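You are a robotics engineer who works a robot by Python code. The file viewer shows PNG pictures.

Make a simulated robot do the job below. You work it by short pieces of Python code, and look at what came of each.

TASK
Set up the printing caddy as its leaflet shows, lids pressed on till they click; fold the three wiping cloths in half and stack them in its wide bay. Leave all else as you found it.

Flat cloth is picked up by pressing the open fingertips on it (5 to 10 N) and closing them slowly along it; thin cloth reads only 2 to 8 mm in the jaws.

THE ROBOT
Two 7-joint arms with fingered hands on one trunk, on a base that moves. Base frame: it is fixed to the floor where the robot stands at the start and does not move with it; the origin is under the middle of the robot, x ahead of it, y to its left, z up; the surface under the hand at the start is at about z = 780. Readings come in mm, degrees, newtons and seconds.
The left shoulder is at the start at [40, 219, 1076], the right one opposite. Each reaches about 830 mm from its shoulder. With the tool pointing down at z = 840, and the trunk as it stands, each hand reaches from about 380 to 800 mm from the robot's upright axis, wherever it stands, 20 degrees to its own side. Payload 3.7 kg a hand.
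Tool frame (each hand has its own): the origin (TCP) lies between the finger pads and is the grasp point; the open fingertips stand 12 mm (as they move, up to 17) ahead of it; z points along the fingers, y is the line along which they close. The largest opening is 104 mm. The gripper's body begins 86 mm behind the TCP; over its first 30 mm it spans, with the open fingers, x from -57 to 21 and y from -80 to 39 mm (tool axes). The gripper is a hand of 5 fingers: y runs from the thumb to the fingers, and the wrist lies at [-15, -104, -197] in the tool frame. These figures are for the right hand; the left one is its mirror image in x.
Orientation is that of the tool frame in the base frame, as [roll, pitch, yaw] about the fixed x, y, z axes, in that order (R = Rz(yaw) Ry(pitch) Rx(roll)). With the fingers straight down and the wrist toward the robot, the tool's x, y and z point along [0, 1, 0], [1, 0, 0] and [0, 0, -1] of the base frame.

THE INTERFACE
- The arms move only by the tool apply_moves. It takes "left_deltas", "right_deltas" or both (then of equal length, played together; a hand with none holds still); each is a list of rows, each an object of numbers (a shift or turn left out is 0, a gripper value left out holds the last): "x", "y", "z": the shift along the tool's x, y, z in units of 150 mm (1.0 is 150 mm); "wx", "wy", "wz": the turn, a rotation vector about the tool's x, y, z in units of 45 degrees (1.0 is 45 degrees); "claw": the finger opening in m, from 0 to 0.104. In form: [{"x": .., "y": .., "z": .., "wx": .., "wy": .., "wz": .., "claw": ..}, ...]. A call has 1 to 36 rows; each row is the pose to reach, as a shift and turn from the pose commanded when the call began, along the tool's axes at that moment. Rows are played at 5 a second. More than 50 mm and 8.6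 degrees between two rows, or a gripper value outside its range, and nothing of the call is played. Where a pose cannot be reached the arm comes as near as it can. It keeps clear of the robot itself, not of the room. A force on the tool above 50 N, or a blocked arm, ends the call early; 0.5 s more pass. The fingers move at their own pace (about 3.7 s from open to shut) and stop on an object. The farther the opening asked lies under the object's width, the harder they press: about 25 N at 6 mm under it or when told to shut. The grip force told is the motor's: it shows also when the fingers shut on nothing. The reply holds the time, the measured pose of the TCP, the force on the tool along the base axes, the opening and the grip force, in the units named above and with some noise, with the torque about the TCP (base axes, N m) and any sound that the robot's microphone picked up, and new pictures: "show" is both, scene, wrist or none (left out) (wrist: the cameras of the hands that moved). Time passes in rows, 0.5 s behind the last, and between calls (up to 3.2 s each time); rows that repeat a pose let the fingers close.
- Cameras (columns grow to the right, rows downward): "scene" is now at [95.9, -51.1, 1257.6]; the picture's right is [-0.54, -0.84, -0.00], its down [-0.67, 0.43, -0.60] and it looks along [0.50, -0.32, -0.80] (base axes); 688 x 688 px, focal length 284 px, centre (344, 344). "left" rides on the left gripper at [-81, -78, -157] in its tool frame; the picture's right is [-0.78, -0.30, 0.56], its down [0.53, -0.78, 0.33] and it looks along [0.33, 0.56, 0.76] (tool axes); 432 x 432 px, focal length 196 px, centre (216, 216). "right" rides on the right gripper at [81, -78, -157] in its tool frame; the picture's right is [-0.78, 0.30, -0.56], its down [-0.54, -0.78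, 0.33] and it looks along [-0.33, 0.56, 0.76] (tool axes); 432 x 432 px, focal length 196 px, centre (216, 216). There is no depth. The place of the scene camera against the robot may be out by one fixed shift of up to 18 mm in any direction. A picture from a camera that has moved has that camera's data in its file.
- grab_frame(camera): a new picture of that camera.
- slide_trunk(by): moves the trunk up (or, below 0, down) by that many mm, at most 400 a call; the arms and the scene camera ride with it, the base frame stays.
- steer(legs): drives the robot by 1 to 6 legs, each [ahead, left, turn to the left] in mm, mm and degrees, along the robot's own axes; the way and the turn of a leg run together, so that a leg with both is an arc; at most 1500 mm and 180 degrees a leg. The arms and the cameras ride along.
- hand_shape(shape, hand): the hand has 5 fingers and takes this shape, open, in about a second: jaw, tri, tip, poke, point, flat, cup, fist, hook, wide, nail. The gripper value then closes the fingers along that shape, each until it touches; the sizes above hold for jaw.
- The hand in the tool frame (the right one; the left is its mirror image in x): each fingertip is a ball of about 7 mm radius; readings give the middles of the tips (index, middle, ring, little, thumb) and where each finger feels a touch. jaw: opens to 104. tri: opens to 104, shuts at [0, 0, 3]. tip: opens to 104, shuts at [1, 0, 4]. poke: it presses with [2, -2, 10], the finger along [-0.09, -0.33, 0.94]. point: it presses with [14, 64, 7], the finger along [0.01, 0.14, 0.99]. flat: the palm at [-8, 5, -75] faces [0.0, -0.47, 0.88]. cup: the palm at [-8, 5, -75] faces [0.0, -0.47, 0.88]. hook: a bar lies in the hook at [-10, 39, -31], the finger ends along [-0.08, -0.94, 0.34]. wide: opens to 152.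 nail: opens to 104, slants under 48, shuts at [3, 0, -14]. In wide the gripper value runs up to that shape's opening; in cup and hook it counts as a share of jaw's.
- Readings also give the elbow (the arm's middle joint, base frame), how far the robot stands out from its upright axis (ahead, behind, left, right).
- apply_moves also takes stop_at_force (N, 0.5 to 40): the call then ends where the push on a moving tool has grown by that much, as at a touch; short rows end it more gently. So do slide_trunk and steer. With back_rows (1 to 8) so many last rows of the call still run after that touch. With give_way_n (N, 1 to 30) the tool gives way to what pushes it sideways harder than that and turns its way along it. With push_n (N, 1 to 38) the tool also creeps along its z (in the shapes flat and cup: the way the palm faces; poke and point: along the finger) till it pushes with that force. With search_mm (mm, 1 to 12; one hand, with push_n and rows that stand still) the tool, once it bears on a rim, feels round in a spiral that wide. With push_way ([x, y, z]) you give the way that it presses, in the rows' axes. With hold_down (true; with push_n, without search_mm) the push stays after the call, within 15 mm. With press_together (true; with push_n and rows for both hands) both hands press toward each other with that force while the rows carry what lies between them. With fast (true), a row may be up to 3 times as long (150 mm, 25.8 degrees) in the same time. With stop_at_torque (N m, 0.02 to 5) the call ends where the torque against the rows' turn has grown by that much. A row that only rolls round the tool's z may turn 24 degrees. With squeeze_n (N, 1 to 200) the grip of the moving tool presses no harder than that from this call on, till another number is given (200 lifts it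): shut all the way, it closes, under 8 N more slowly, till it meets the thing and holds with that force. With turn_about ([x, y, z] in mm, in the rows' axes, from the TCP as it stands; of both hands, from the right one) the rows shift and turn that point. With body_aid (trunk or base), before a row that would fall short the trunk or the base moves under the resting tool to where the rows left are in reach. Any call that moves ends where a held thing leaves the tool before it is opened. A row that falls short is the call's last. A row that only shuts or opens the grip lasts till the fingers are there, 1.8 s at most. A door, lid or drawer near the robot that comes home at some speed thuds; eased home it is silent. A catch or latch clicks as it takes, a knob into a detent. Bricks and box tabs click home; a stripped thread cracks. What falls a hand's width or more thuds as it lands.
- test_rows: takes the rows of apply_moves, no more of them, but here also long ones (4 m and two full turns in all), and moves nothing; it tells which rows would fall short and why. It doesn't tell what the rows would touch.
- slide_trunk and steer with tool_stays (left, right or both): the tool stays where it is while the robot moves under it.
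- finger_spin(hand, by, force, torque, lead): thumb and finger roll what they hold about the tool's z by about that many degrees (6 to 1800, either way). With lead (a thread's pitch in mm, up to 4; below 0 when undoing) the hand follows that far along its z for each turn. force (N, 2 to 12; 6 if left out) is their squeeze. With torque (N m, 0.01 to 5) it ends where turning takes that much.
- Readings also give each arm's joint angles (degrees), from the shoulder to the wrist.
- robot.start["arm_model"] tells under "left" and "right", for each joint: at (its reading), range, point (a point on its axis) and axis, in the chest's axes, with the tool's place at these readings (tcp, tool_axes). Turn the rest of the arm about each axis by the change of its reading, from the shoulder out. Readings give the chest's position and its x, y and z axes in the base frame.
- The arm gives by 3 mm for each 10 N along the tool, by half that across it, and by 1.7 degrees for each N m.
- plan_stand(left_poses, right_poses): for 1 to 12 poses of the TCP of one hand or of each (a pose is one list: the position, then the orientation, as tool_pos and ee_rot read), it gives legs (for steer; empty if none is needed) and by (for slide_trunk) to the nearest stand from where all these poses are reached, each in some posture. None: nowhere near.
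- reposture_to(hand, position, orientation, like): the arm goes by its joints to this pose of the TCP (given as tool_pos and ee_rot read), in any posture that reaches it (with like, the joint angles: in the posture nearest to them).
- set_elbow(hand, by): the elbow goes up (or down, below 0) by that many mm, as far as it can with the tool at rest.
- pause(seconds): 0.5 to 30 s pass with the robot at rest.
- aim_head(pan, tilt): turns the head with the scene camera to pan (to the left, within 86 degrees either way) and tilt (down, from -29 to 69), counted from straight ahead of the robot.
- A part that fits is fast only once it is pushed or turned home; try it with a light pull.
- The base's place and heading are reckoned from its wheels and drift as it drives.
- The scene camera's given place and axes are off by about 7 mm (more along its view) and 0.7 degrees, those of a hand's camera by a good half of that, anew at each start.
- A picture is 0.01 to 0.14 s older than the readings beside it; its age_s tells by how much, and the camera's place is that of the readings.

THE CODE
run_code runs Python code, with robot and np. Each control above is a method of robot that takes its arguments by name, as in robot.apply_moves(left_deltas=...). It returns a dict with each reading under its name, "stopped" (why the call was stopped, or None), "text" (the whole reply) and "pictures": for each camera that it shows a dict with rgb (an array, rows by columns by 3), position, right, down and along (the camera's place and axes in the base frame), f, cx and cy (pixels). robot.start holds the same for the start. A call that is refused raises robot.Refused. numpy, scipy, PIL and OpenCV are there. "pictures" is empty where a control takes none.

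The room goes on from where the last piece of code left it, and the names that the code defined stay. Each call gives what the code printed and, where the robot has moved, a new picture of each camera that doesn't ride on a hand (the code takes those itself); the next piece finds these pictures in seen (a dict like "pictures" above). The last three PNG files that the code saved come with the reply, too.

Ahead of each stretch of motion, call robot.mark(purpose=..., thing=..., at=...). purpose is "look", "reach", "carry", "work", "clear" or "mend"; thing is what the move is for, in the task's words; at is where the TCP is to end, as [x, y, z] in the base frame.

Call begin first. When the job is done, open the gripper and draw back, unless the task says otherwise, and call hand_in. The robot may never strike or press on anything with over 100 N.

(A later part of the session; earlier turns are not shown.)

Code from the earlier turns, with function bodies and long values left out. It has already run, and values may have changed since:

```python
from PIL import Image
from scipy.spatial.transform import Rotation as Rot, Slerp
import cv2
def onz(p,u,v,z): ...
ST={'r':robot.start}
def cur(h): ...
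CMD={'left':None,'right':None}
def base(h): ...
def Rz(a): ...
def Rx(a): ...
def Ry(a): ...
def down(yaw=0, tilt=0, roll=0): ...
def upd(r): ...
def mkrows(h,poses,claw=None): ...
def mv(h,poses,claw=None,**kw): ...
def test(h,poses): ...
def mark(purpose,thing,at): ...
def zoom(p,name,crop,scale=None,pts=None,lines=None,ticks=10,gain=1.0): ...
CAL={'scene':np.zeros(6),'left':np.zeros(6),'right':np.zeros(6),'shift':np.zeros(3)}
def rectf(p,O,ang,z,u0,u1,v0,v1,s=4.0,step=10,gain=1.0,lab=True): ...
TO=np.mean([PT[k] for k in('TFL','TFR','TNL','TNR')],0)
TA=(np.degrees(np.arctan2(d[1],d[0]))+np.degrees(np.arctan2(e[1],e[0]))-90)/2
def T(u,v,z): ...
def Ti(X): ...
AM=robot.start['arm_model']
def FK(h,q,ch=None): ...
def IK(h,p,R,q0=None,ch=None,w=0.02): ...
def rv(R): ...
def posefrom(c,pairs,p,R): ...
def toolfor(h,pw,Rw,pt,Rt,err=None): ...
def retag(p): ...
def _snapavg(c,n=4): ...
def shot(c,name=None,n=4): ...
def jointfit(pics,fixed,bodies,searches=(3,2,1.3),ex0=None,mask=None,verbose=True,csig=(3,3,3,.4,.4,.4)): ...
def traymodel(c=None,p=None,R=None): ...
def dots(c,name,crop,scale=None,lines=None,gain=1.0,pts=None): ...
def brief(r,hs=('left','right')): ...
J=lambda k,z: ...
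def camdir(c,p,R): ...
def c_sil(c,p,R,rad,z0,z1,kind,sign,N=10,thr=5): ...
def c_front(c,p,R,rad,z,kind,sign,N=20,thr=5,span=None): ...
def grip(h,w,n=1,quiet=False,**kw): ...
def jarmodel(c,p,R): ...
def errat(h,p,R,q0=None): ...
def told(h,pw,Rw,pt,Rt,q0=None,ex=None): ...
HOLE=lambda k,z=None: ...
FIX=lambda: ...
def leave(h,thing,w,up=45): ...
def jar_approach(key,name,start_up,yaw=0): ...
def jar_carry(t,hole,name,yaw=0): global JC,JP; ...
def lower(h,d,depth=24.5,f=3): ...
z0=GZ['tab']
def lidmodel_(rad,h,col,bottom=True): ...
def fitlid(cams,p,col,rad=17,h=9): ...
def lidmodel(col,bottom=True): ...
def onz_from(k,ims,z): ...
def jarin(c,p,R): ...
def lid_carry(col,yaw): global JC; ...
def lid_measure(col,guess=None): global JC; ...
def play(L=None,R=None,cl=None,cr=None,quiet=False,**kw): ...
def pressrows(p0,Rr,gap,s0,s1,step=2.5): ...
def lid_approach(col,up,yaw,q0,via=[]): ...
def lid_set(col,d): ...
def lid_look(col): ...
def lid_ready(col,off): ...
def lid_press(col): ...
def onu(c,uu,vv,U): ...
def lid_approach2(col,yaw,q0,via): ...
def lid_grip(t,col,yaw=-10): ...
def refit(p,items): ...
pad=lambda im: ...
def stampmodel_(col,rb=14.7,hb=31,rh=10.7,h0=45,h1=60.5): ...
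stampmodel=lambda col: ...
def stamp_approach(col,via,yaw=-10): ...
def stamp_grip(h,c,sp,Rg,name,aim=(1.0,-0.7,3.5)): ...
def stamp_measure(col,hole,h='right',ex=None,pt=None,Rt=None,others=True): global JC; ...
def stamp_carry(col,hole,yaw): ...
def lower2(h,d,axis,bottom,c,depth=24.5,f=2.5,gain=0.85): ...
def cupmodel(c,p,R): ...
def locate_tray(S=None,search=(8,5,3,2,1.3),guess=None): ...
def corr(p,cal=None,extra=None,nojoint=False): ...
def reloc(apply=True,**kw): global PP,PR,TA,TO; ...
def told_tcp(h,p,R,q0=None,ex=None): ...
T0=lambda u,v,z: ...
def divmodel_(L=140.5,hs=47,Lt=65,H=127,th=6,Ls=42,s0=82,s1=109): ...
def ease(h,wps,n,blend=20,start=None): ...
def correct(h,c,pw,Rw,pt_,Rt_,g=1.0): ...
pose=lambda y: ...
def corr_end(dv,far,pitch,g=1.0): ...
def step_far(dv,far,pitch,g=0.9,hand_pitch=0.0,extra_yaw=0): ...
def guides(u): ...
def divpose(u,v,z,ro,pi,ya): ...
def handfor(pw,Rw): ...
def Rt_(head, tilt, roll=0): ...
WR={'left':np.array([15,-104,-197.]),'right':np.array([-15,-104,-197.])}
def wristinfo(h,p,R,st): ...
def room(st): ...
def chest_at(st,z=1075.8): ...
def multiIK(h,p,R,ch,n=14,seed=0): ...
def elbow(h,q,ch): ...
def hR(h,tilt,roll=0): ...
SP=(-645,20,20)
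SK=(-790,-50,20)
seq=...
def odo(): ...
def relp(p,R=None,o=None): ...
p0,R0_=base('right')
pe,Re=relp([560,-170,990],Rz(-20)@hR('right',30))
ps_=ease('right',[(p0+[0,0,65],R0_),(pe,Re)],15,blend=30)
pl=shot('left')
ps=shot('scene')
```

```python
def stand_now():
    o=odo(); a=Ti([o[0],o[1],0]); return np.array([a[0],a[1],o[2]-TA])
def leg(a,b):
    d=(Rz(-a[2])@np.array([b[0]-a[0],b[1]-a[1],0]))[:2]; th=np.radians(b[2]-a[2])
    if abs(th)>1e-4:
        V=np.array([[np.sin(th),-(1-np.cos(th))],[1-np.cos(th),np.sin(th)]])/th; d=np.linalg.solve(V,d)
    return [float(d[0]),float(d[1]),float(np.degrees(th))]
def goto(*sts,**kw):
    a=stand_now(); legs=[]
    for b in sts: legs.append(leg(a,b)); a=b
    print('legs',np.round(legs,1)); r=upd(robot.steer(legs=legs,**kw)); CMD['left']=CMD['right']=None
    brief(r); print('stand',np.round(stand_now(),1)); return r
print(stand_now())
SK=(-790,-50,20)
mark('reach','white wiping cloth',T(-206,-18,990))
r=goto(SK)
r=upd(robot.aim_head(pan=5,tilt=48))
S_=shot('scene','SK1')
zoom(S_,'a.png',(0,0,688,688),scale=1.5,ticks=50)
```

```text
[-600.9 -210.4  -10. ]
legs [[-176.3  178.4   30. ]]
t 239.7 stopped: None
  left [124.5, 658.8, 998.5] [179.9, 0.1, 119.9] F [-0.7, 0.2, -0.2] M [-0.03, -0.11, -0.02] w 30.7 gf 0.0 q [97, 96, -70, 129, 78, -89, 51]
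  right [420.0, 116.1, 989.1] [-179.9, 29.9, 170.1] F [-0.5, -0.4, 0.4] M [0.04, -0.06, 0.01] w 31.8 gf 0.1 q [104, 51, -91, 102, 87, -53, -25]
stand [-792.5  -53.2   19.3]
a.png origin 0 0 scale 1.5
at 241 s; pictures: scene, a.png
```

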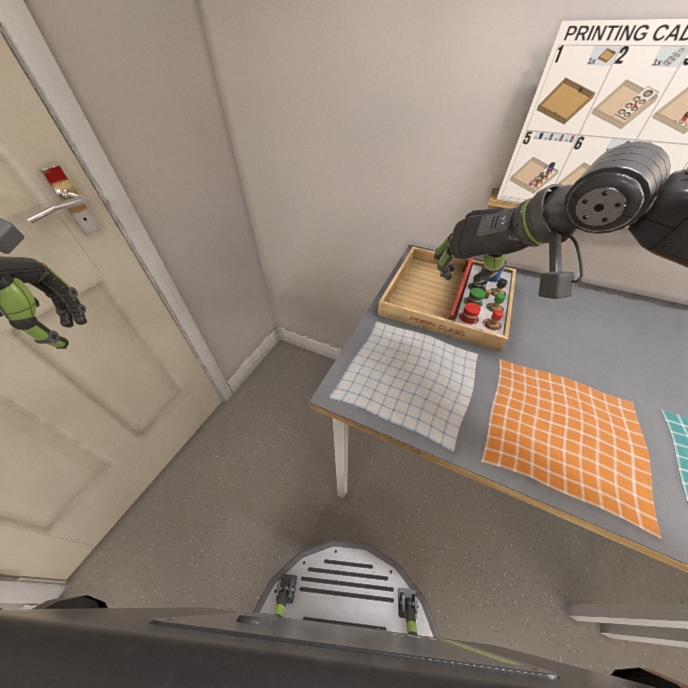

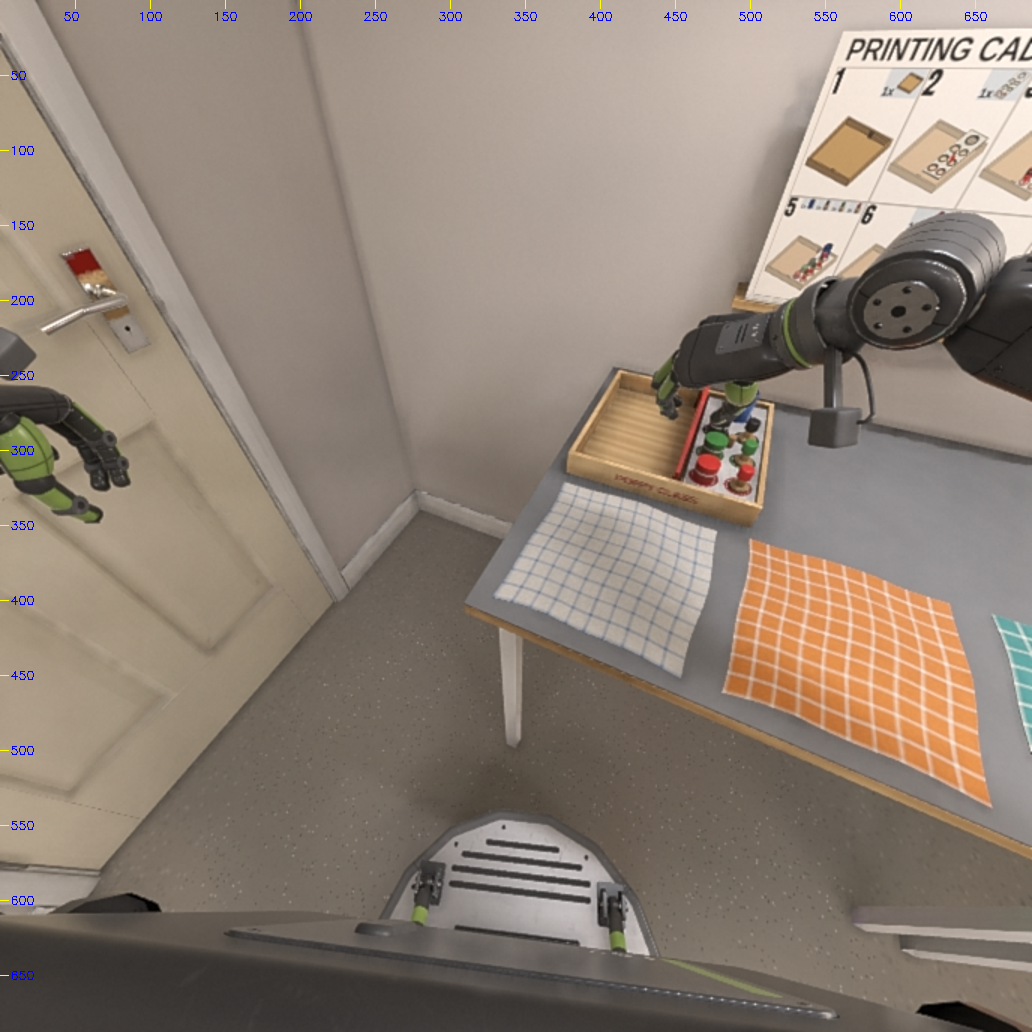

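```python
c=reloc()
print(stand_now())
o=odo()
def torel(X): return Rz(-o[2])@(np.asarray(X)-[o[0],o[1],0])
zoom(S_,'a.png',(230,400,460,660),scale=4,gain=1.3)
for uv in [(337,497),(346,497),(342,499)]: print('leg foot',Ti(onz(c,*uv,0)))
for uv in [(570,610),(602,632)]: print('leg right',Ti(onz(c,*uv,0)))
for uv in [(337,541),(312,546),(290,560),(270,583),(255,611),(365,545),(395,563),(420,593),(437,637)]:
    print(uv,[np.round(torel(onz(c,*uv,z)))[:2] for z in (50,150,250,350)])
im=rectf(c,TO,TA,z0,-480,180,-460,220,s=1.5,step=50); Image.fromarray(im).save('b.png')
im=rectf(c,TO,TA,z0+2,-450,-140,-140,170,s=3.3,step=20); Image.fromarray(im).save('c.png')
```

```text
scene/b0 543/600 0.23
  ex scene [-0.0, 0.0, -0.62, 0.02, -0.09, 0.0]
tray shift [ 2.3 -6.2  0. ] -0.43
[-795.5  -53.6   19.8]
a.png origin 230 400 scale 4
leg foot [-411.1  155.2    0. ]
leg foot [-395.4  122.     0. ]
leg foot [-409.   133.6    0. ]
leg right [-386.2 -682.1    0. ]
leg right [-400.4 -770.1    0. ]
(337, 541) [array([278.,  48.]), array([265.,  44.]), array([252.,  40.]), array([238.,  37.])]
(312, 546) [array([255., 134.]), array([243., 123.]), array([232., 113.]), array([221., 102.])]
(290, 560) [array([208., 203.]), array([201., 186.]), array([193., 170.]), array([186., 154.])]
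(270, 583) [array([142., 255.]), array([140., 234.]), array([138., 214.]), array([136., 193.])]
(255, 611) [array([ 72., 283.]), array([ 75., 260.]), array([ 79., 238.]), array([ 83., 215.])]
(365, 545) [array([276., -53.]), array([263., -48.]), array([250., -44.]), array([237., -39.])]
(395, 563) [array([ 235., -157.]), array([ 225., -144.]), array([ 216., -131.]), array([ 206., -118.])]
(420, 593) [array([ 165., -236.]), array([ 161., -217.]), array([ 157., -197.]), array([ 153., -178.])]
(437, 637) [array([  70., -279.]), array([  73., -256.]), array([  77., -233.]), array([  81., -210.])]
at 241 s; pictures: a.png, b.png, c.png
```

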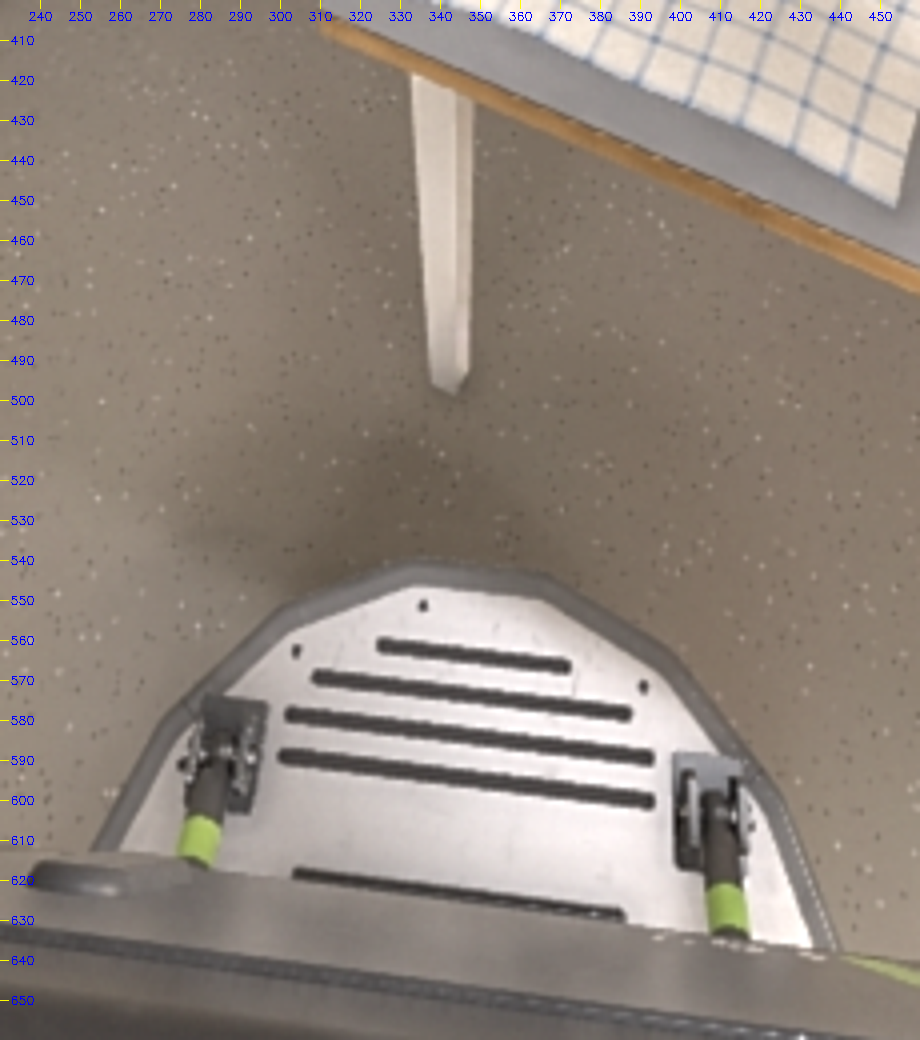

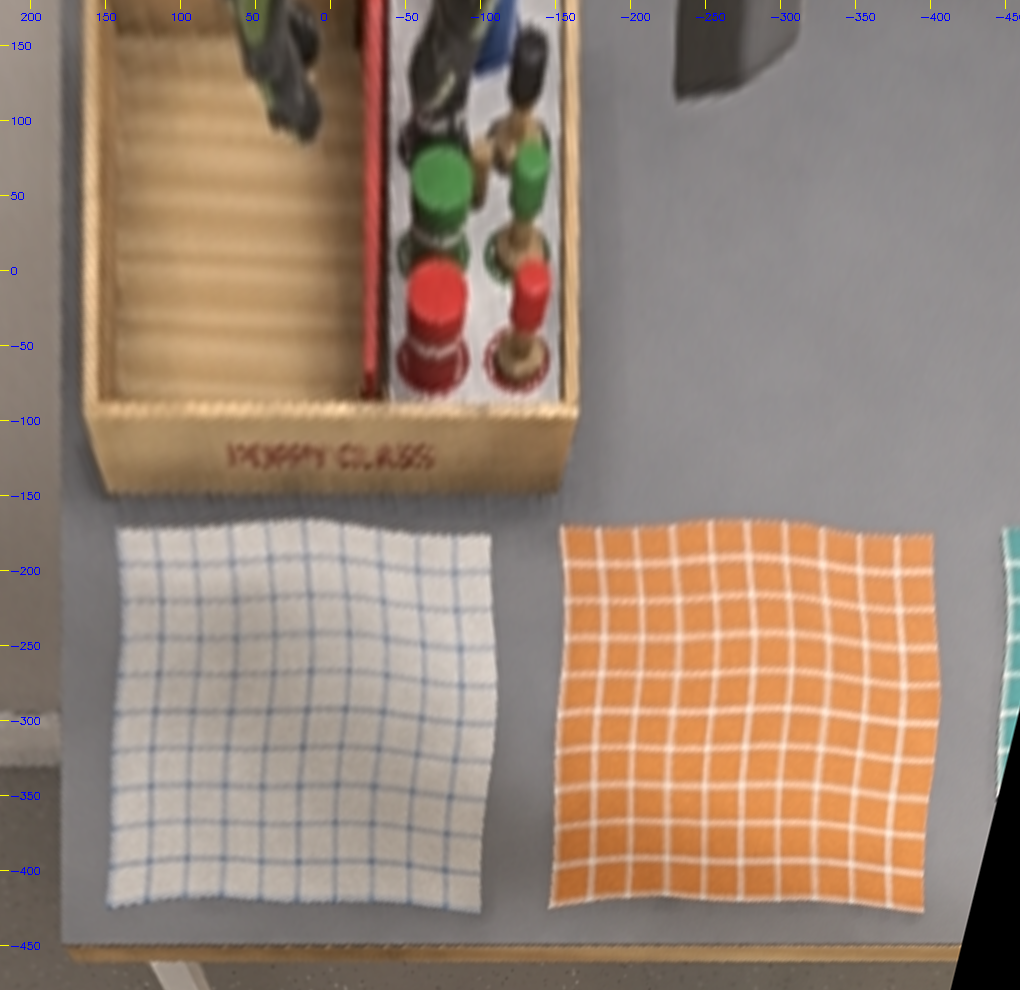

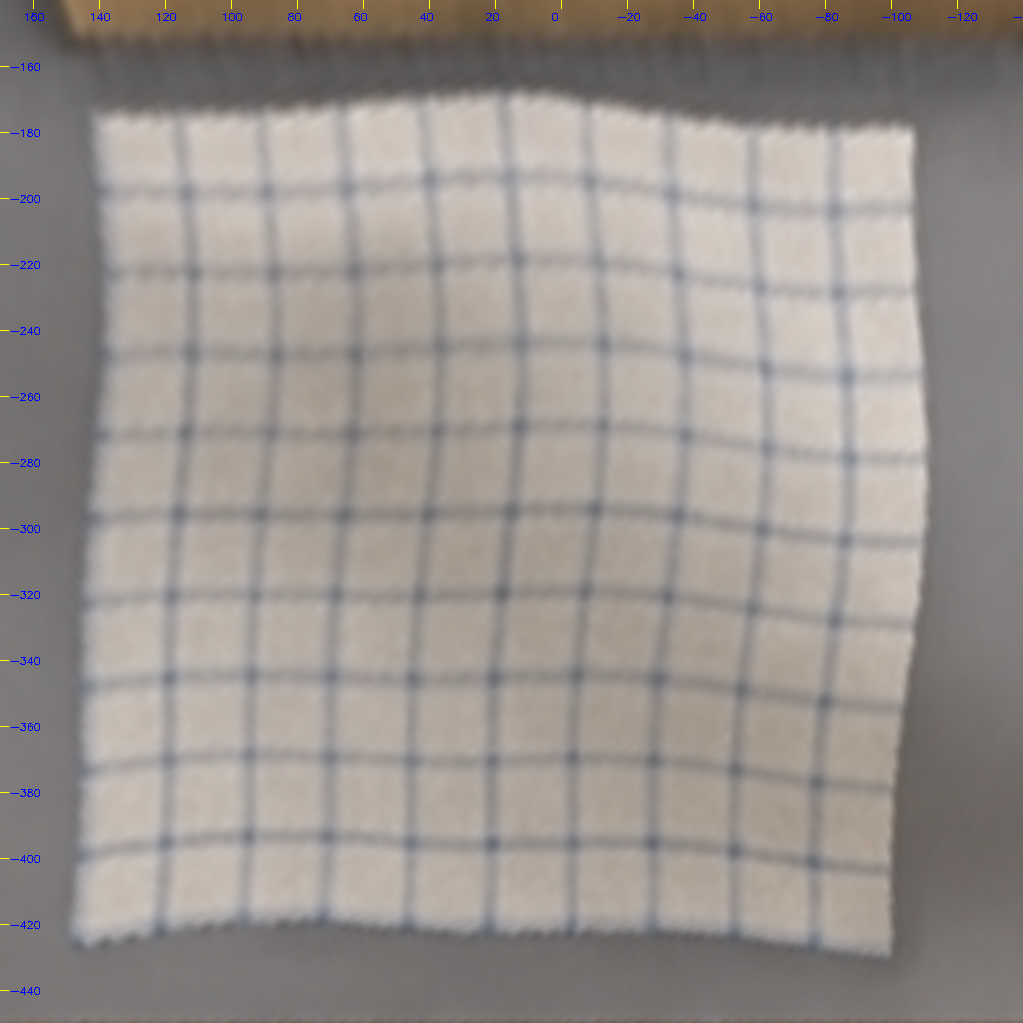

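```python
SP=(-648,-72,35); SKn=tuple(stand_now())
seq={'right':[(SKn,(-200,15,900),30,0),(SKn,(-200,15,792),30,0),(SKn,(-200,15,960),30,0),(SP,(90,5,900),30,10),(SP,(90,55,860),30,20),(SP,(90,98,825),30,25),(SP,(70,120,900),30,25)],
     'left':[(SKn,(-397,21,900),30,0),(SKn,(-397,21,792),30,0),(SKn,(-397,21,960),30,0),(SP,(-107,5,900),30,10),(SP,(-107,55,860),30,20),(SP,(-107,98,825),30,25),(SP,(-127,120,900),30,25)]}
for h in seq:
    q=np.array(ST['r'][h+'_joint angles']) if h=='right' else np.array([79,22,-74,107,89,-65,-32.])
    for st,p,t,ro in seq[h]:
        ch=chest_at(st); q,e=IK(h,np.array(p,float),hR(h,t,ro),q,ch)
        print(h,p,np.round(q),round(e,1),'elbow',np.round(elbow(h,q,ch)),np.round(wristinfo(h,np.array(p,float),hR(h,t,ro),st)))
def W(h,u,v,z,t=30,ro=0): return T(u,v,z),Rz(TA)@hR(h,t,ro)
def test2(L_,R_):
    n=max(len(L_),len(R_)); L_=L_+[L_[-1]]*(n-len(L_)); R_=R_+[R_[-1]]*(n-len(R_))
    r=robot.test_rows(left_deltas=mkrows('left',L_),right_deltas=mkrows('right',R_)); print(r['text']); return r
def other_stand(ps,st):
    """poses planned for stand st, as they lie against the robot now"""
    o=odo(); a=T(st[0],st[1],0); D=Rz(o[2]-(st[2]+TA))
    return [(D@(p-[a[0],a[1],0])+[o[0],o[1],0],D@R) for p,R in ps]
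print(Ti(cur('left')[0]),Ti(cur('right')[0]))
Lp=ease('left',[W('left',-400,21,850)],22); Rp=ease('right',[W('right',-203,15,850)],22)
test2(Lp,Rp)
test2(Lp+[W('left',-400,21,792),W('left',-400,21,960)]+other_stand([W('left',*p,t,ro) for st,p,t,ro in seq['left'][3:]],SP),
      Rp+[W('right',-203,15,792),W('right',-203,15,960)]+other_stand([W('right',*p,t,ro) for st,p,t,ro in seq['right'][3:]],SP));
```

```text
right (-200, 15, 900) [ 94.  45. -95.  99.  75. -43. -19.] 0.0 elbow [-391. -363. 1093.] [ 428.    2. 1078.]
right (-200, 15, 792) [ 82.  44. -98.  95.  61. -34. -14.] 0.0 elbow [-390. -355. 1039.] [428.   2. 970.]
right (-200, 15, 960) [ 98.  45. -89.  98.  81. -51. -23.] 0.0 elbow [-391. -362. 1109.] [ 428.    2. 1138.]
right (90, 5, 900) [ 92.  51. -91.  71.  87. -53. -47.] 0.0 elbow [-181. -294. 1086.] [ 520.  -17. 1093.]
right (90, 55, 860) [ 91.  36. -95.  58.  83. -57. -45.] 0.0 elbow [-174. -215. 1080.] [ 552.   -8. 1063.]
right (90, 98, 825) [ 88.  23. -96.  42.  83. -57. -48.] 0.0 elbow [-185. -143. 1063.] [ 582.   -3. 1030.]
right (70, 120, 900) [ 95.  22. -96.  45.  83. -65. -45.] 0.0 elbow [-187. -137. 1101.] [ 577.   -0. 1105.]
left (-397, 21, 900) [ 76.  27. -75. 117.  73. -58. -31.] 0.0 elbow [-608.  382. 1011.] [ 352.   26. 1078.]
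left (-397, 21, 792) [ 64.  28. -82. 113.  61. -49. -35.] 0.0 elbow [-630.  379.  952.] [352.  26. 970.]
left (-397, 21, 960) [ 83.  25. -70. 116.  81. -63. -30.] 0.0 elbow [-597.  379. 1045.] [ 352.   26. 1138.]
left (-107, 5, 900) [ 73.  -9. -65.  59.  94. -59. -77.] 0.0 elbow [-458.  248.  995.] [ 548.   34. 1057.]
left (-107, 55, 860) [ 65.  -5. -57.  54. 102. -61. -92.] 0.0 elbow [-480.  263.  954.] [555.  26. 992.]
left (-107, 98, 825) [  62.   -4.  -52.   43.  107.  -66. -105.] 0.0 elbow [-486.  263.  941.] [565.  21. 942.]
left (-127, 120, 900) [ 66.   3. -51.  57. 108. -68. -93.] 0.0 elbow [-500.  301.  959.] [ 552.   18. 1017.]
[-598.9  461.8  998.5] [-209.4  -18.8  988.4]
left hand would fall short: row 8, 9, 10, 11, 12, 13, 14 (row 8: joint 4 at its end (1 is at the shoulder); short by 20.0 mm and 5.0 degrees; another posture of the arm reaches the last pose; with body_aid the robot looks for a place from which the rows are in reach)
left fingertips at the last pose, as now bent (base frame): [[231.0, 168.0, 842.0], [246.0, 165.0, 851.0], [236.0, 196.0, 910.0], [243.0, 197.0, 922.0], [246.0, 210.0, 847.0]]
right fingertips at the last pose, as now bent (base frame): [[432.0, 171.0, 842.0], [447.0, 168.0, 851.0], [426.0, 142.0, 911.0], [432.0, 139.0, 922.0], [430.0, 124.0, 848.0]]
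left hand would fall short: row 8, 9, 10, 11, 12, 13, 14 (row 8: joint 4 at its end (1 is at the shoulder); short by 20.0 mm and 5.0 degrees; another posture of the arm reaches the last pose; with body_aid the robot looks for a place from which the rows are in reach)
left fingertips at the last pose, as now bent (base frame): [[376.0, 115.0, 902.0], [391.0, 112.0, 910.0], [399.0, 165.0, 952.0], [409.0, 168.0, 962.0], [401.0, 151.0, 888.0]]
right fingertips at the last pose, as now bent (base frame): [[571.0, 68.0, 884.0], [586.0, 64.0, 892.0], [571.0, 70.0, 959.0], [578.0, 69.0, 969.0], [560.0, 28.0, 908.0]]
at 241 s; pictures: scene
```

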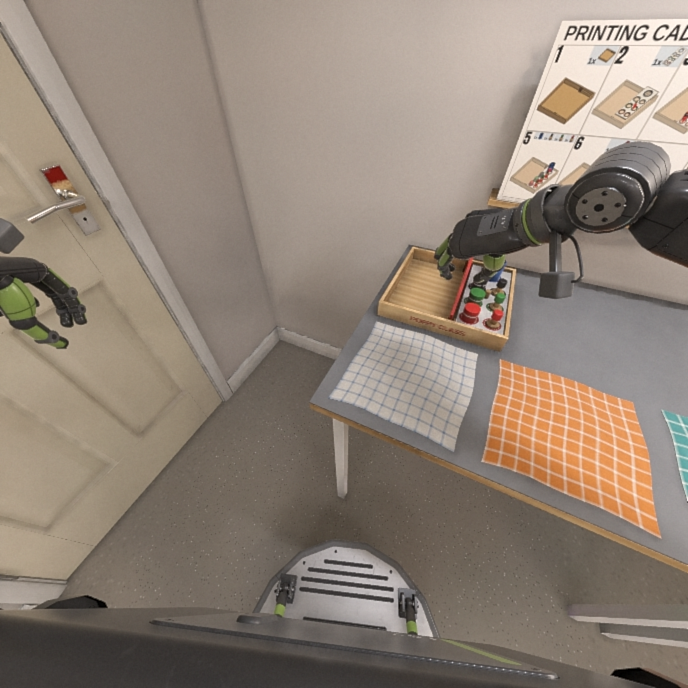

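```python
mark('reach','white wiping cloth',T(-203,15,792))
try:
    r=upd(robot.hand_shape(shape='tip',hand='both'))
except Exception as e:
    print('both?',e)
    r=upd(robot.hand_shape(shape='tip',hand='right')); r=upd(robot.hand_shape(shape='tip',hand='left'))
for h in ('left','right'): print(r[h+'_shape'],r[h+'_gripper_width'],r[h+'_fingertips'])
CMD['left']=CMD['right']=None
Lend=told_tcp('left',*W('left',-400,21,830),q0=np.array([70,28,-80,114,66,-52,-34.])); Rend=told_tcp('right',*W('right',-203,15,830))
print(Ti(Lend[0]),Ti(Rend[0]))
Rl0=cur('left')[1]; Rm=Slerp([0,1],Rot.from_matrix([Rl0,Lend[1]]))([0.5,0.9]).as_matrix()
Lp=ease('left',[(T(-385,300,940),Rm[0]),(T(-395,60,880),Rm[1]),Lend],22,blend=70); Rp=ease('right',[Rend],22)
print(np.round([Ti(p) for p,_ in Lp]))
test2(Lp,Rp);
```

```text
both? no such shape or hand
tip 104.0 [[-0.7, 57.9, 2.1], [9.3, -4.4, -43.3], [24.8, -5.9, -54.4], [36.7, -9.2, -61.8], [-0.4, -58.8, 1.8]]
tip 99.2 [[-0.6, 58.3, 2.3], [-9.1, -3.4, -47.5], [-25.1, -6.7, -55.6], [-36.0, -9.1, -61.2], [-0.3, -58.3, 2.1]]
[-399.2   20.5  832.6] [-200.6   13.5  826.8]
[[-592.  457.  997.]
 [-582.  449.  994.]
 [-567.  437.  990.]
 [-549.  424.  985.]
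 [-526.  407.  979.]
 [-503.  389.  972.]
 [-479.  371.  966.]
 [-456.  353.  959.]
 [-432.  335.  953.]
 [-413.  316.  946.]
 [-399.  293.  939.]
 [-390.  265.  932.]
 [-388.  234.  923.]
 [-389.  201.  915.]
 [-391.  168.  907.]
 [-392.  135.  899.]
 [-393.  103.  889.]
 [-395.   75.  876.]
 [-396.   52.  865.]
 [-398.   36.  852.]
 [-399.   26.  840.]
 [-399.   20.  833.]]
every row is in reach
left fingertips at the last pose, as now bent (base frame): [[231.0, 131.0, 830.0], [228.0, 194.0, 874.0], [237.0, 196.0, 893.0], [244.0, 196.0, 905.0], [253.0, 245.0, 831.0]]
right fingertips at the last pose, as now bent (base frame): [[447.0, 202.0, 825.0], [419.0, 145.0, 872.0], [428.0, 140.0, 888.0], [434.0, 137.0, 899.0], [425.0, 87.0, 826.0]]
at 243 s; pictures: scene
```

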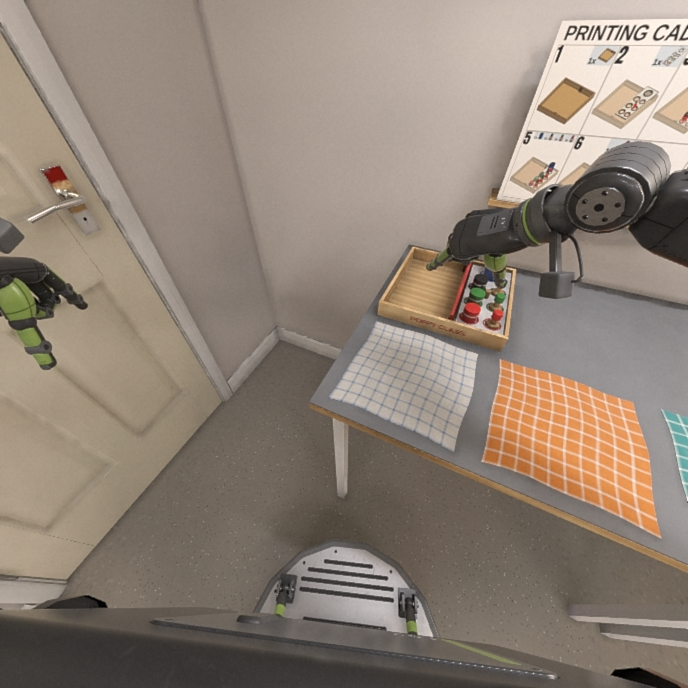

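```python
r=play(L=Lp,R=Rp,cl=46,cr=46)
for h in ('left','right'): print(r[h+'_fingertips'])
pl=shot('left','KL1'); pr=shot('right','KR1'); ps=shot('scene','KS1')
cl_=corr(pl,CAL); cr_=corr(pr,CAL)
def tipsw(c,h): return [c['tp']+c['tR']@np.array(ST['r'][h+'_fingertips'][i]) for i in (0,4)]
def pinchview(c,h,name,u0,u1,v0,v1,z=None):
    im=rectf(c,TO,TA,z0+2 if z is None else z,u0,u1,v0,v1,s=3.3,step=20)
    for X in tipsw(c,h)+[c['tp']]:
        a=Ti(X); cv2.circle(im,(int((v1-a[1])*3.3),int((u1-a[0])*3.3)),5,(255,0,255),2)
    Image.fromarray(im).save(name); print(h,'tcp',Ti(c['tp']))
pinchview(cl_,'left','a.png',-460,-200,-130,170); pinchview(cr_,'right','b.png',-380,-100,-130,170)
Image.fromarray(np.hstack([cv2.resize(p['rgb'],None,fx=1.7,fy=1.7) for p in (pl,pr)])).save('c.png')
```

```text
t 248.5 stopped: None
  left [241.3, 186.9, 832.6] [179.7, -30.1, -10.1] F [-0.2, 0.2, 0.2] M [-0.02, -0.02, 0.02] w 46.7 gf 0.1 q [81, 28, -94, 117, 65, -42, -24]
  right [435.5, 145.8, 827.5] [179.9, 30.1, 169.1] F [-0.3, 0.0, 0.3] M [0.0, -0.05, -0.01] w 46.2 gf 0.1 q [86, 45, -98, 99, 64, -37, -13]
[[-0.3, 29.7, 4.2], [9.3, -4.0, -47.6], [24.8, -5.9, -54.4], [35.9, -8.5, -62.2], [-0.8, -30.9, 3.2]]
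[[0.5, 30.5, 4.3], [-9.1, -3.4, -47.5], [-25.1, -6.7, -55.6], [-36.2, -8.8, -60.8], [-0.4, -31.4, 3.5]]
left tcp [-400.1   20.1  829.6]
right tcp [-204.2   14.8  830.7]
at 249 s; pictures: scene, a.png, b.png, c.png
```

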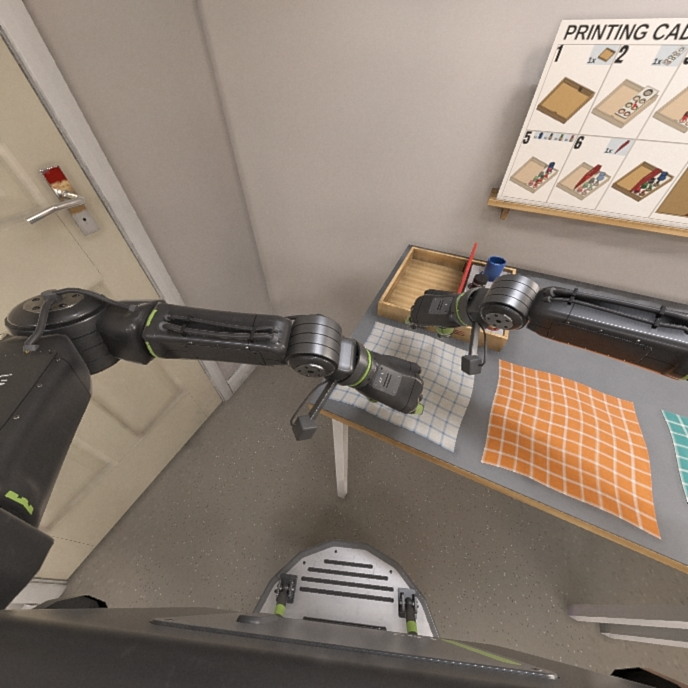

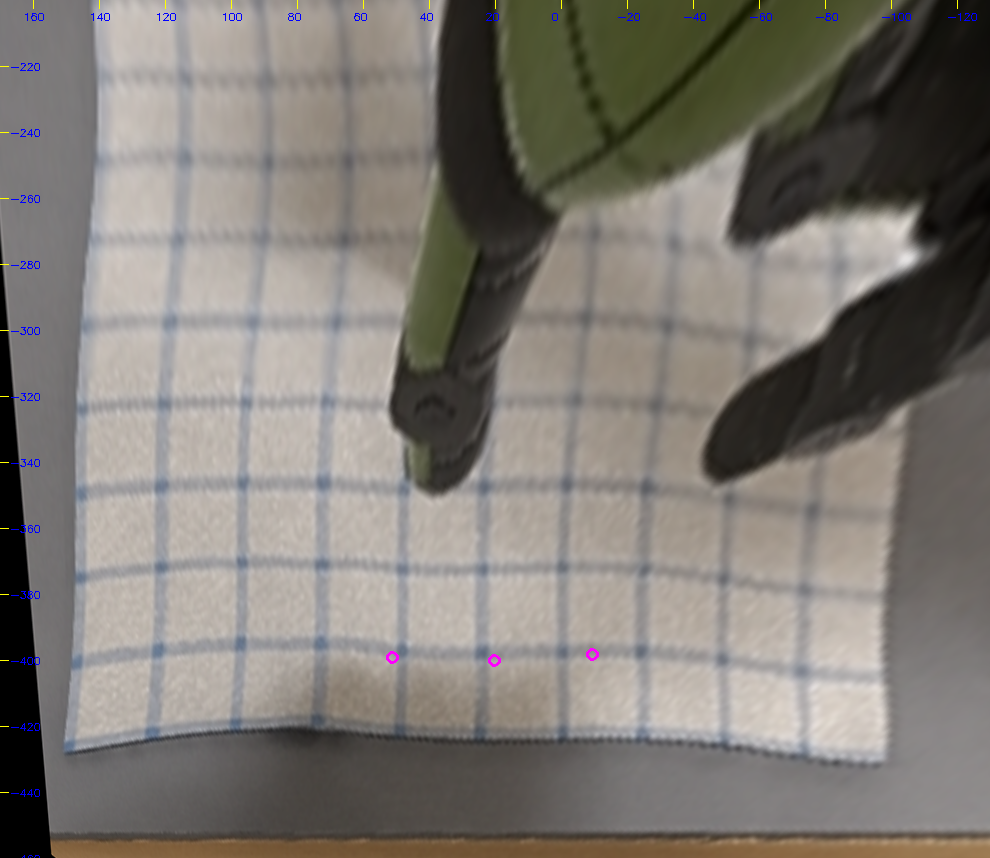

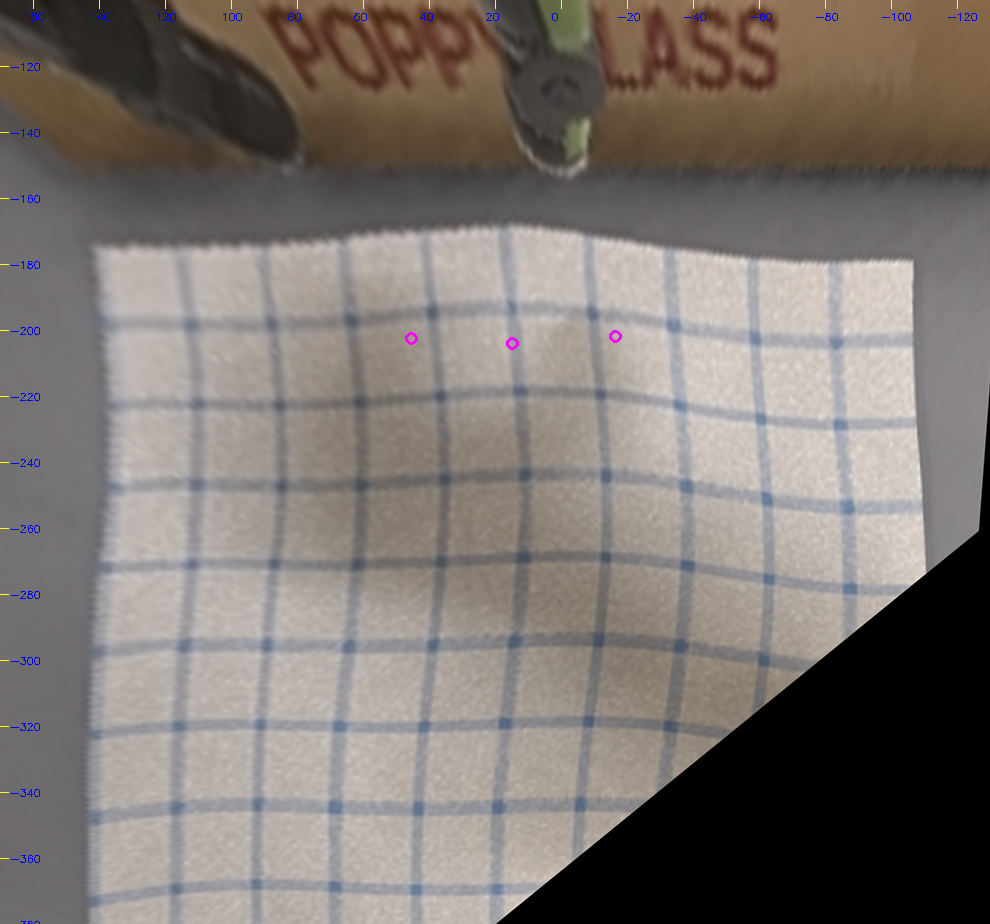

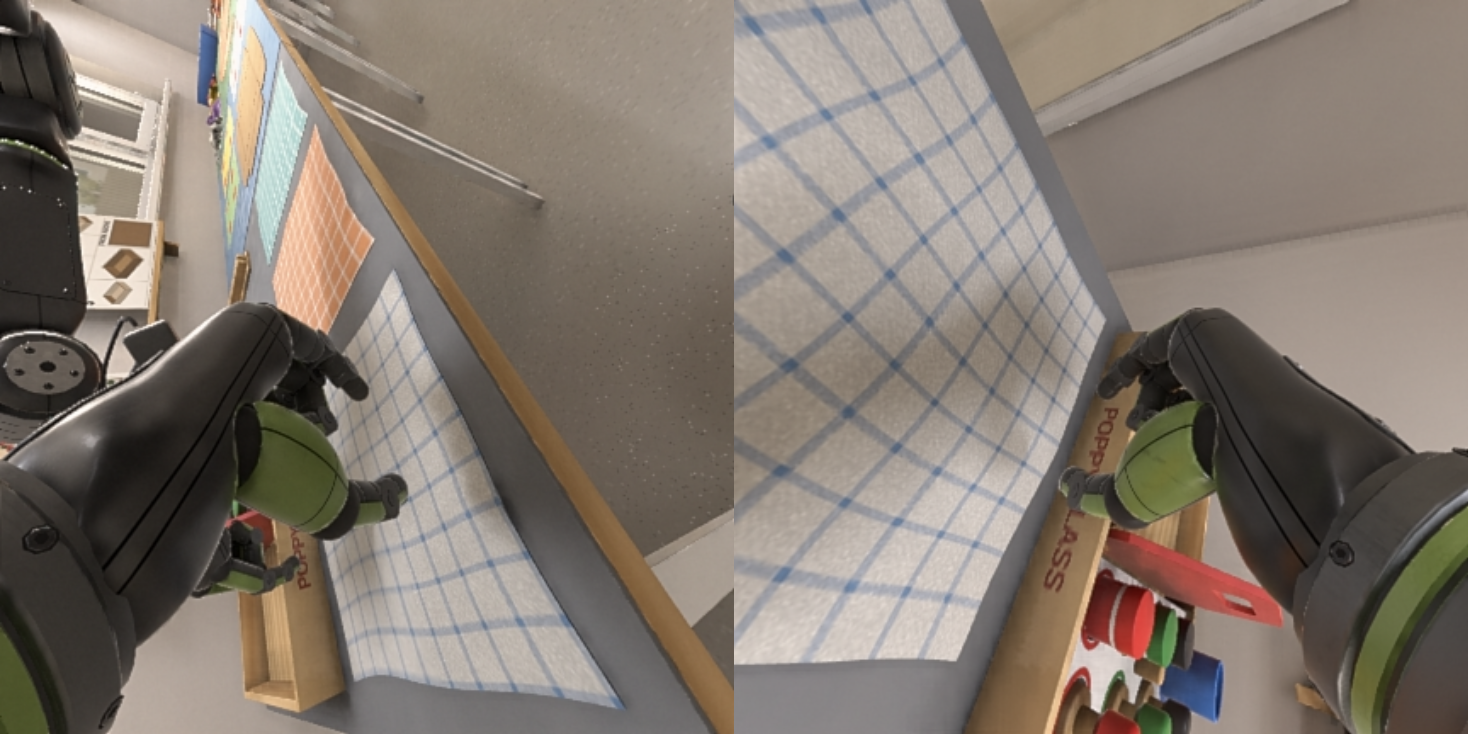

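```python
E=Rz(TA)
(pl0,Rl),(pr0,Rr)=base('left'),base('right')
pl1=pl0+E@np.array([0,4,794.5-829.6]); pr1=pr0+E@np.array([1,2,794.5-830.7])
mark('reach','white wiping cloth',pr1)
r=play(L=ease('left',[(pl1,Rl)],4),R=ease('right',[(pr1,Rr)],4))
mark('work','white wiping cloth',pr1)
cw=[46]*5+list(np.linspace(46,0,11)[1:])+[0]*3
rows=[{'claw':float(w)/1000} for w in cw]
r=upd(robot.apply_moves(left_deltas=rows,right_deltas=rows,push_n=8,squeeze_n=15)); brief(r); CMD['left']=CMD['right']=None
def look3(n=2):
    global pl,pr,ps
    pl=shot('left',n=n); pr=shot('right',n=n); ps=shot('scene',n=n)
    Image.fromarray(cv2.resize(pl['rgb'],None,fx=2.2,fy=2.2,interpolation=cv2.INTER_CUBIC)).save('a.png')
    Image.fromarray(cv2.resize(pr['rgb'],None,fx=2.2,fy=2.2,interpolation=cv2.INTER_CUBIC)).save('b.png')
look3()
```

```text
t 249.7 stopped: None
  left [242.6, 191.3, 797.3] [179.7, -30.1, -10.1] F [-0.2, 0.1, 0.2] M [-0.01, -0.02, 0.02] w 46.7 gf 0.1 q [77, 29, -96, 115, 61, -39, -25]
  right [436.6, 147.0, 790.9] [180.0, 30.1, 169.3] F [-0.3, -0.2, 0.5] M [0.01, -0.03, 0.02] w 46.2 gf 0.0 q [82, 44, -99, 97, 59, -34, -12]
t 252.1 stopped: stopped in row 7 (right hand): the held thing left the tool; the commanded pose is now the measured one
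  left [246.7, 189.7, 793.2] [179.7, -30.3, -10.6] F [-0.7, -0.1, 2.7] M [0.0, -0.05, 0.04] w 20.2 gf 3.9 q [77, 28, -96, 114, 62, -38, -27]
  right [442.5, 148.7, 788.8] [179.6, 30.4, 169.2] F [-0.2, 1.2, 2.6] M [-0.05, -0.05, 0.01] w 42.6 gf 0.1 q [82, 44, -98, 95, 59, -33, -13]
  > left_mean force: [-1.61, 0.41, 4.51]
  > left_touch: [[-3.2, 12.1, 10.7], -, -, -, [-4.9, -14.3, 9.8]]
  > right_mean force: [-1.68, 0.21, 4.86]
  > right_touch: [-, -, -, -, [3.0, -33.6, 12.7]]
at 252 s; pictures: scene, a.png, b.png
```

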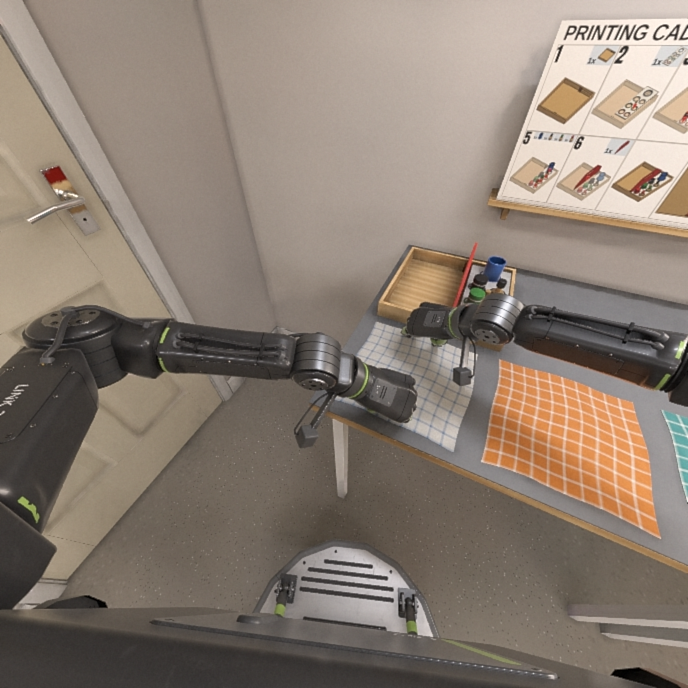

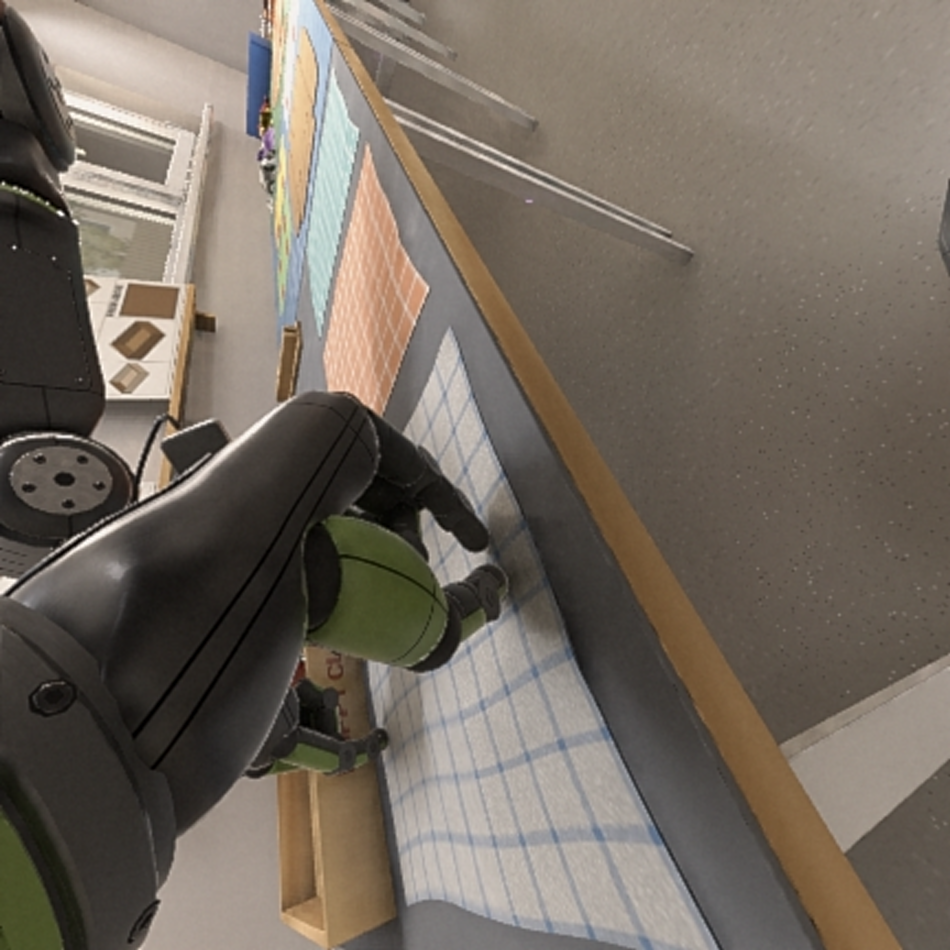

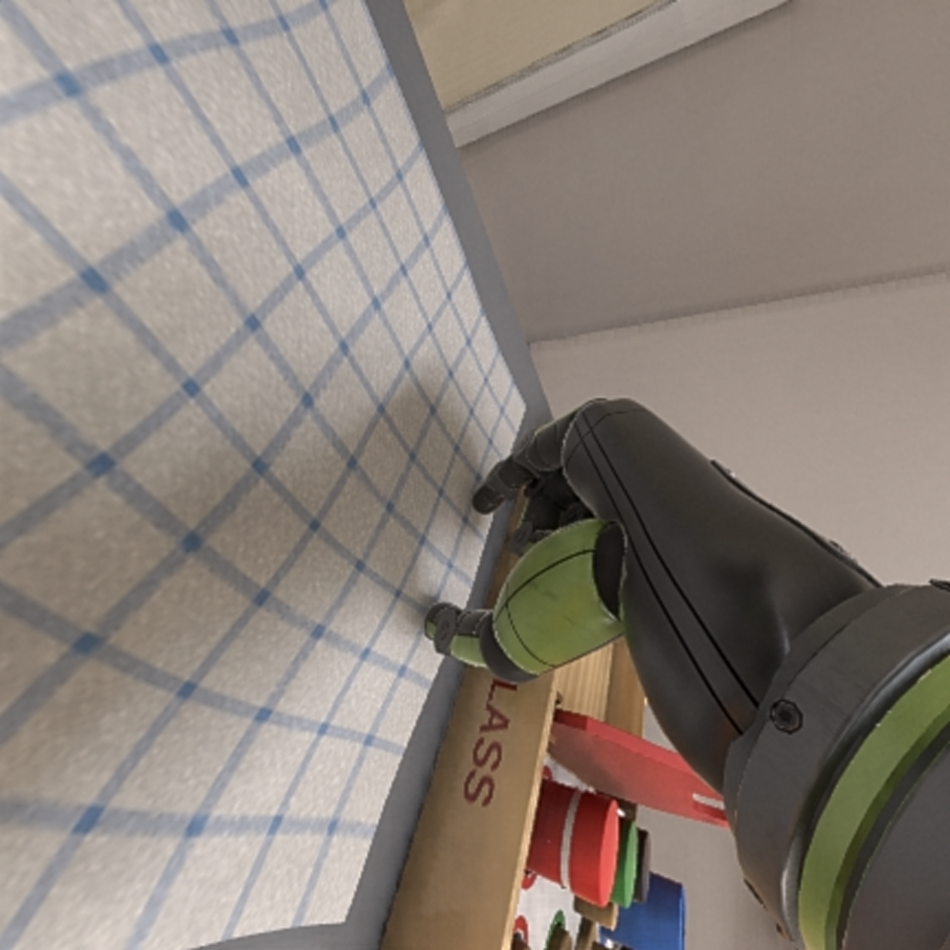

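```python
print(r['text'])
pl=shot('left'); pr=shot('right')
zoom(pl,'a.png',(170,190,290,330),scale=7,gain=1.3); zoom(pr,'b.png',(150,170,270,320),scale=7,gain=1.3)
cl_=corr(pl,CAL); cr_=corr(pr,CAL)
pinchview(cl_,'left','c.png',-460,-200,-130,170); print(Ti(cr_['tp']),[Ti(x) for x in tipsw(cl_,'left')],[Ti(x) for x in tipsw(cr_,'right')])
```

```text
t: 252.1
left_tool_pos: [246.7, 189.7, 793.2]
left_ee_rot: [179.7, -30.3, -10.6]
left_wrist_force: [-0.7, -0.1, 2.7]
left_mean force: [-1.61, 0.41, 4.51]
left_moment: [0.0, -0.05, 0.04]
left_gripper_width: 20.2
left_grasp_force: 3.9
left_shape: tip
left_fingertips: [[-1.1, 10.6, 1.4], [9.1, -3.6, -56.0], [24.9, -5.8, -63.9], [35.5, -6.9, -68.5], [0.1, -10.8, 1.1]]
left_touch: [[-3.2, 12.1, 10.7], -, -, -, [-4.9, -14.3, 9.8]]
left_joint angles: [76.7, 28.2, -95.9, 113.8, 61.8, -38.2, -27.0]
left_elbow: [98.1, 588.8, 1008.9]
right_tool_pos: [442.5, 148.7, 788.8]
right_ee_rot: [179.6, 30.4, 169.2]
right_wrist_force: [-0.2, 1.2, 2.6]
right_mean force: [-1.68, 0.21, 4.86]
right_moment: [-0.05, -0.05, 0.01]
right_gripper_width: 42.6
right_grasp_force: 0.1
right_shape: tip
right_fingertips: [[0.2, 32.6, 5.0], [-8.9, -2.5, -48.2], [-25.6, -7.3, -55.2], [-36.2, -8.8, -60.8], [-1.3, -30.1, 2.7]]
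right_touch: [-, -, -, -, [3.0, -33.6, 12.7]]
right_joint angles: [81.6, 43.5, -98.5, 95.1, 59.4, -33.0, -12.7]
right_elbow: [187.9, -181.8, 1038.9]
left joints allow a turn about the tool's z of: [190.0, -130.0]
right joints allow a turn about the tool's z of: [70.0, -170.0]
trunk travel left (down, up): [-315.0, 157.0]
robot x, y, heading: [-162.1, 187.6, 9.3]
stands out: [620.0, 390.0, 410.0, 500.0]
chest position: [-157.9, 188.8, 1076.7]
chest axes: [[0.9861, 0.1661, -0.0016], [-0.1661, 0.9861, 0.0002], [0.0016, 0.0001, 1.0]]
head pan, tilt: [5.0, 47.9]
stopped in row 7 (right hand): the held thing left the tool; the commanded pose is now the measured one
a.png origin 170 190 scale 7
b.png origin 150 170 scale 7
left tcp [-395.5   23.7  790.2]
[-197.5   19.3  792.4] [array([-395.8,   13.1,  788.4]), array([-394.8,   34.5,  789.2])] [array([-195.3,   51.9,  788.3]), array([-194.9,  -10.8,  790.4])]
at 252 s; pictures: a.png, b.png, c.png
```

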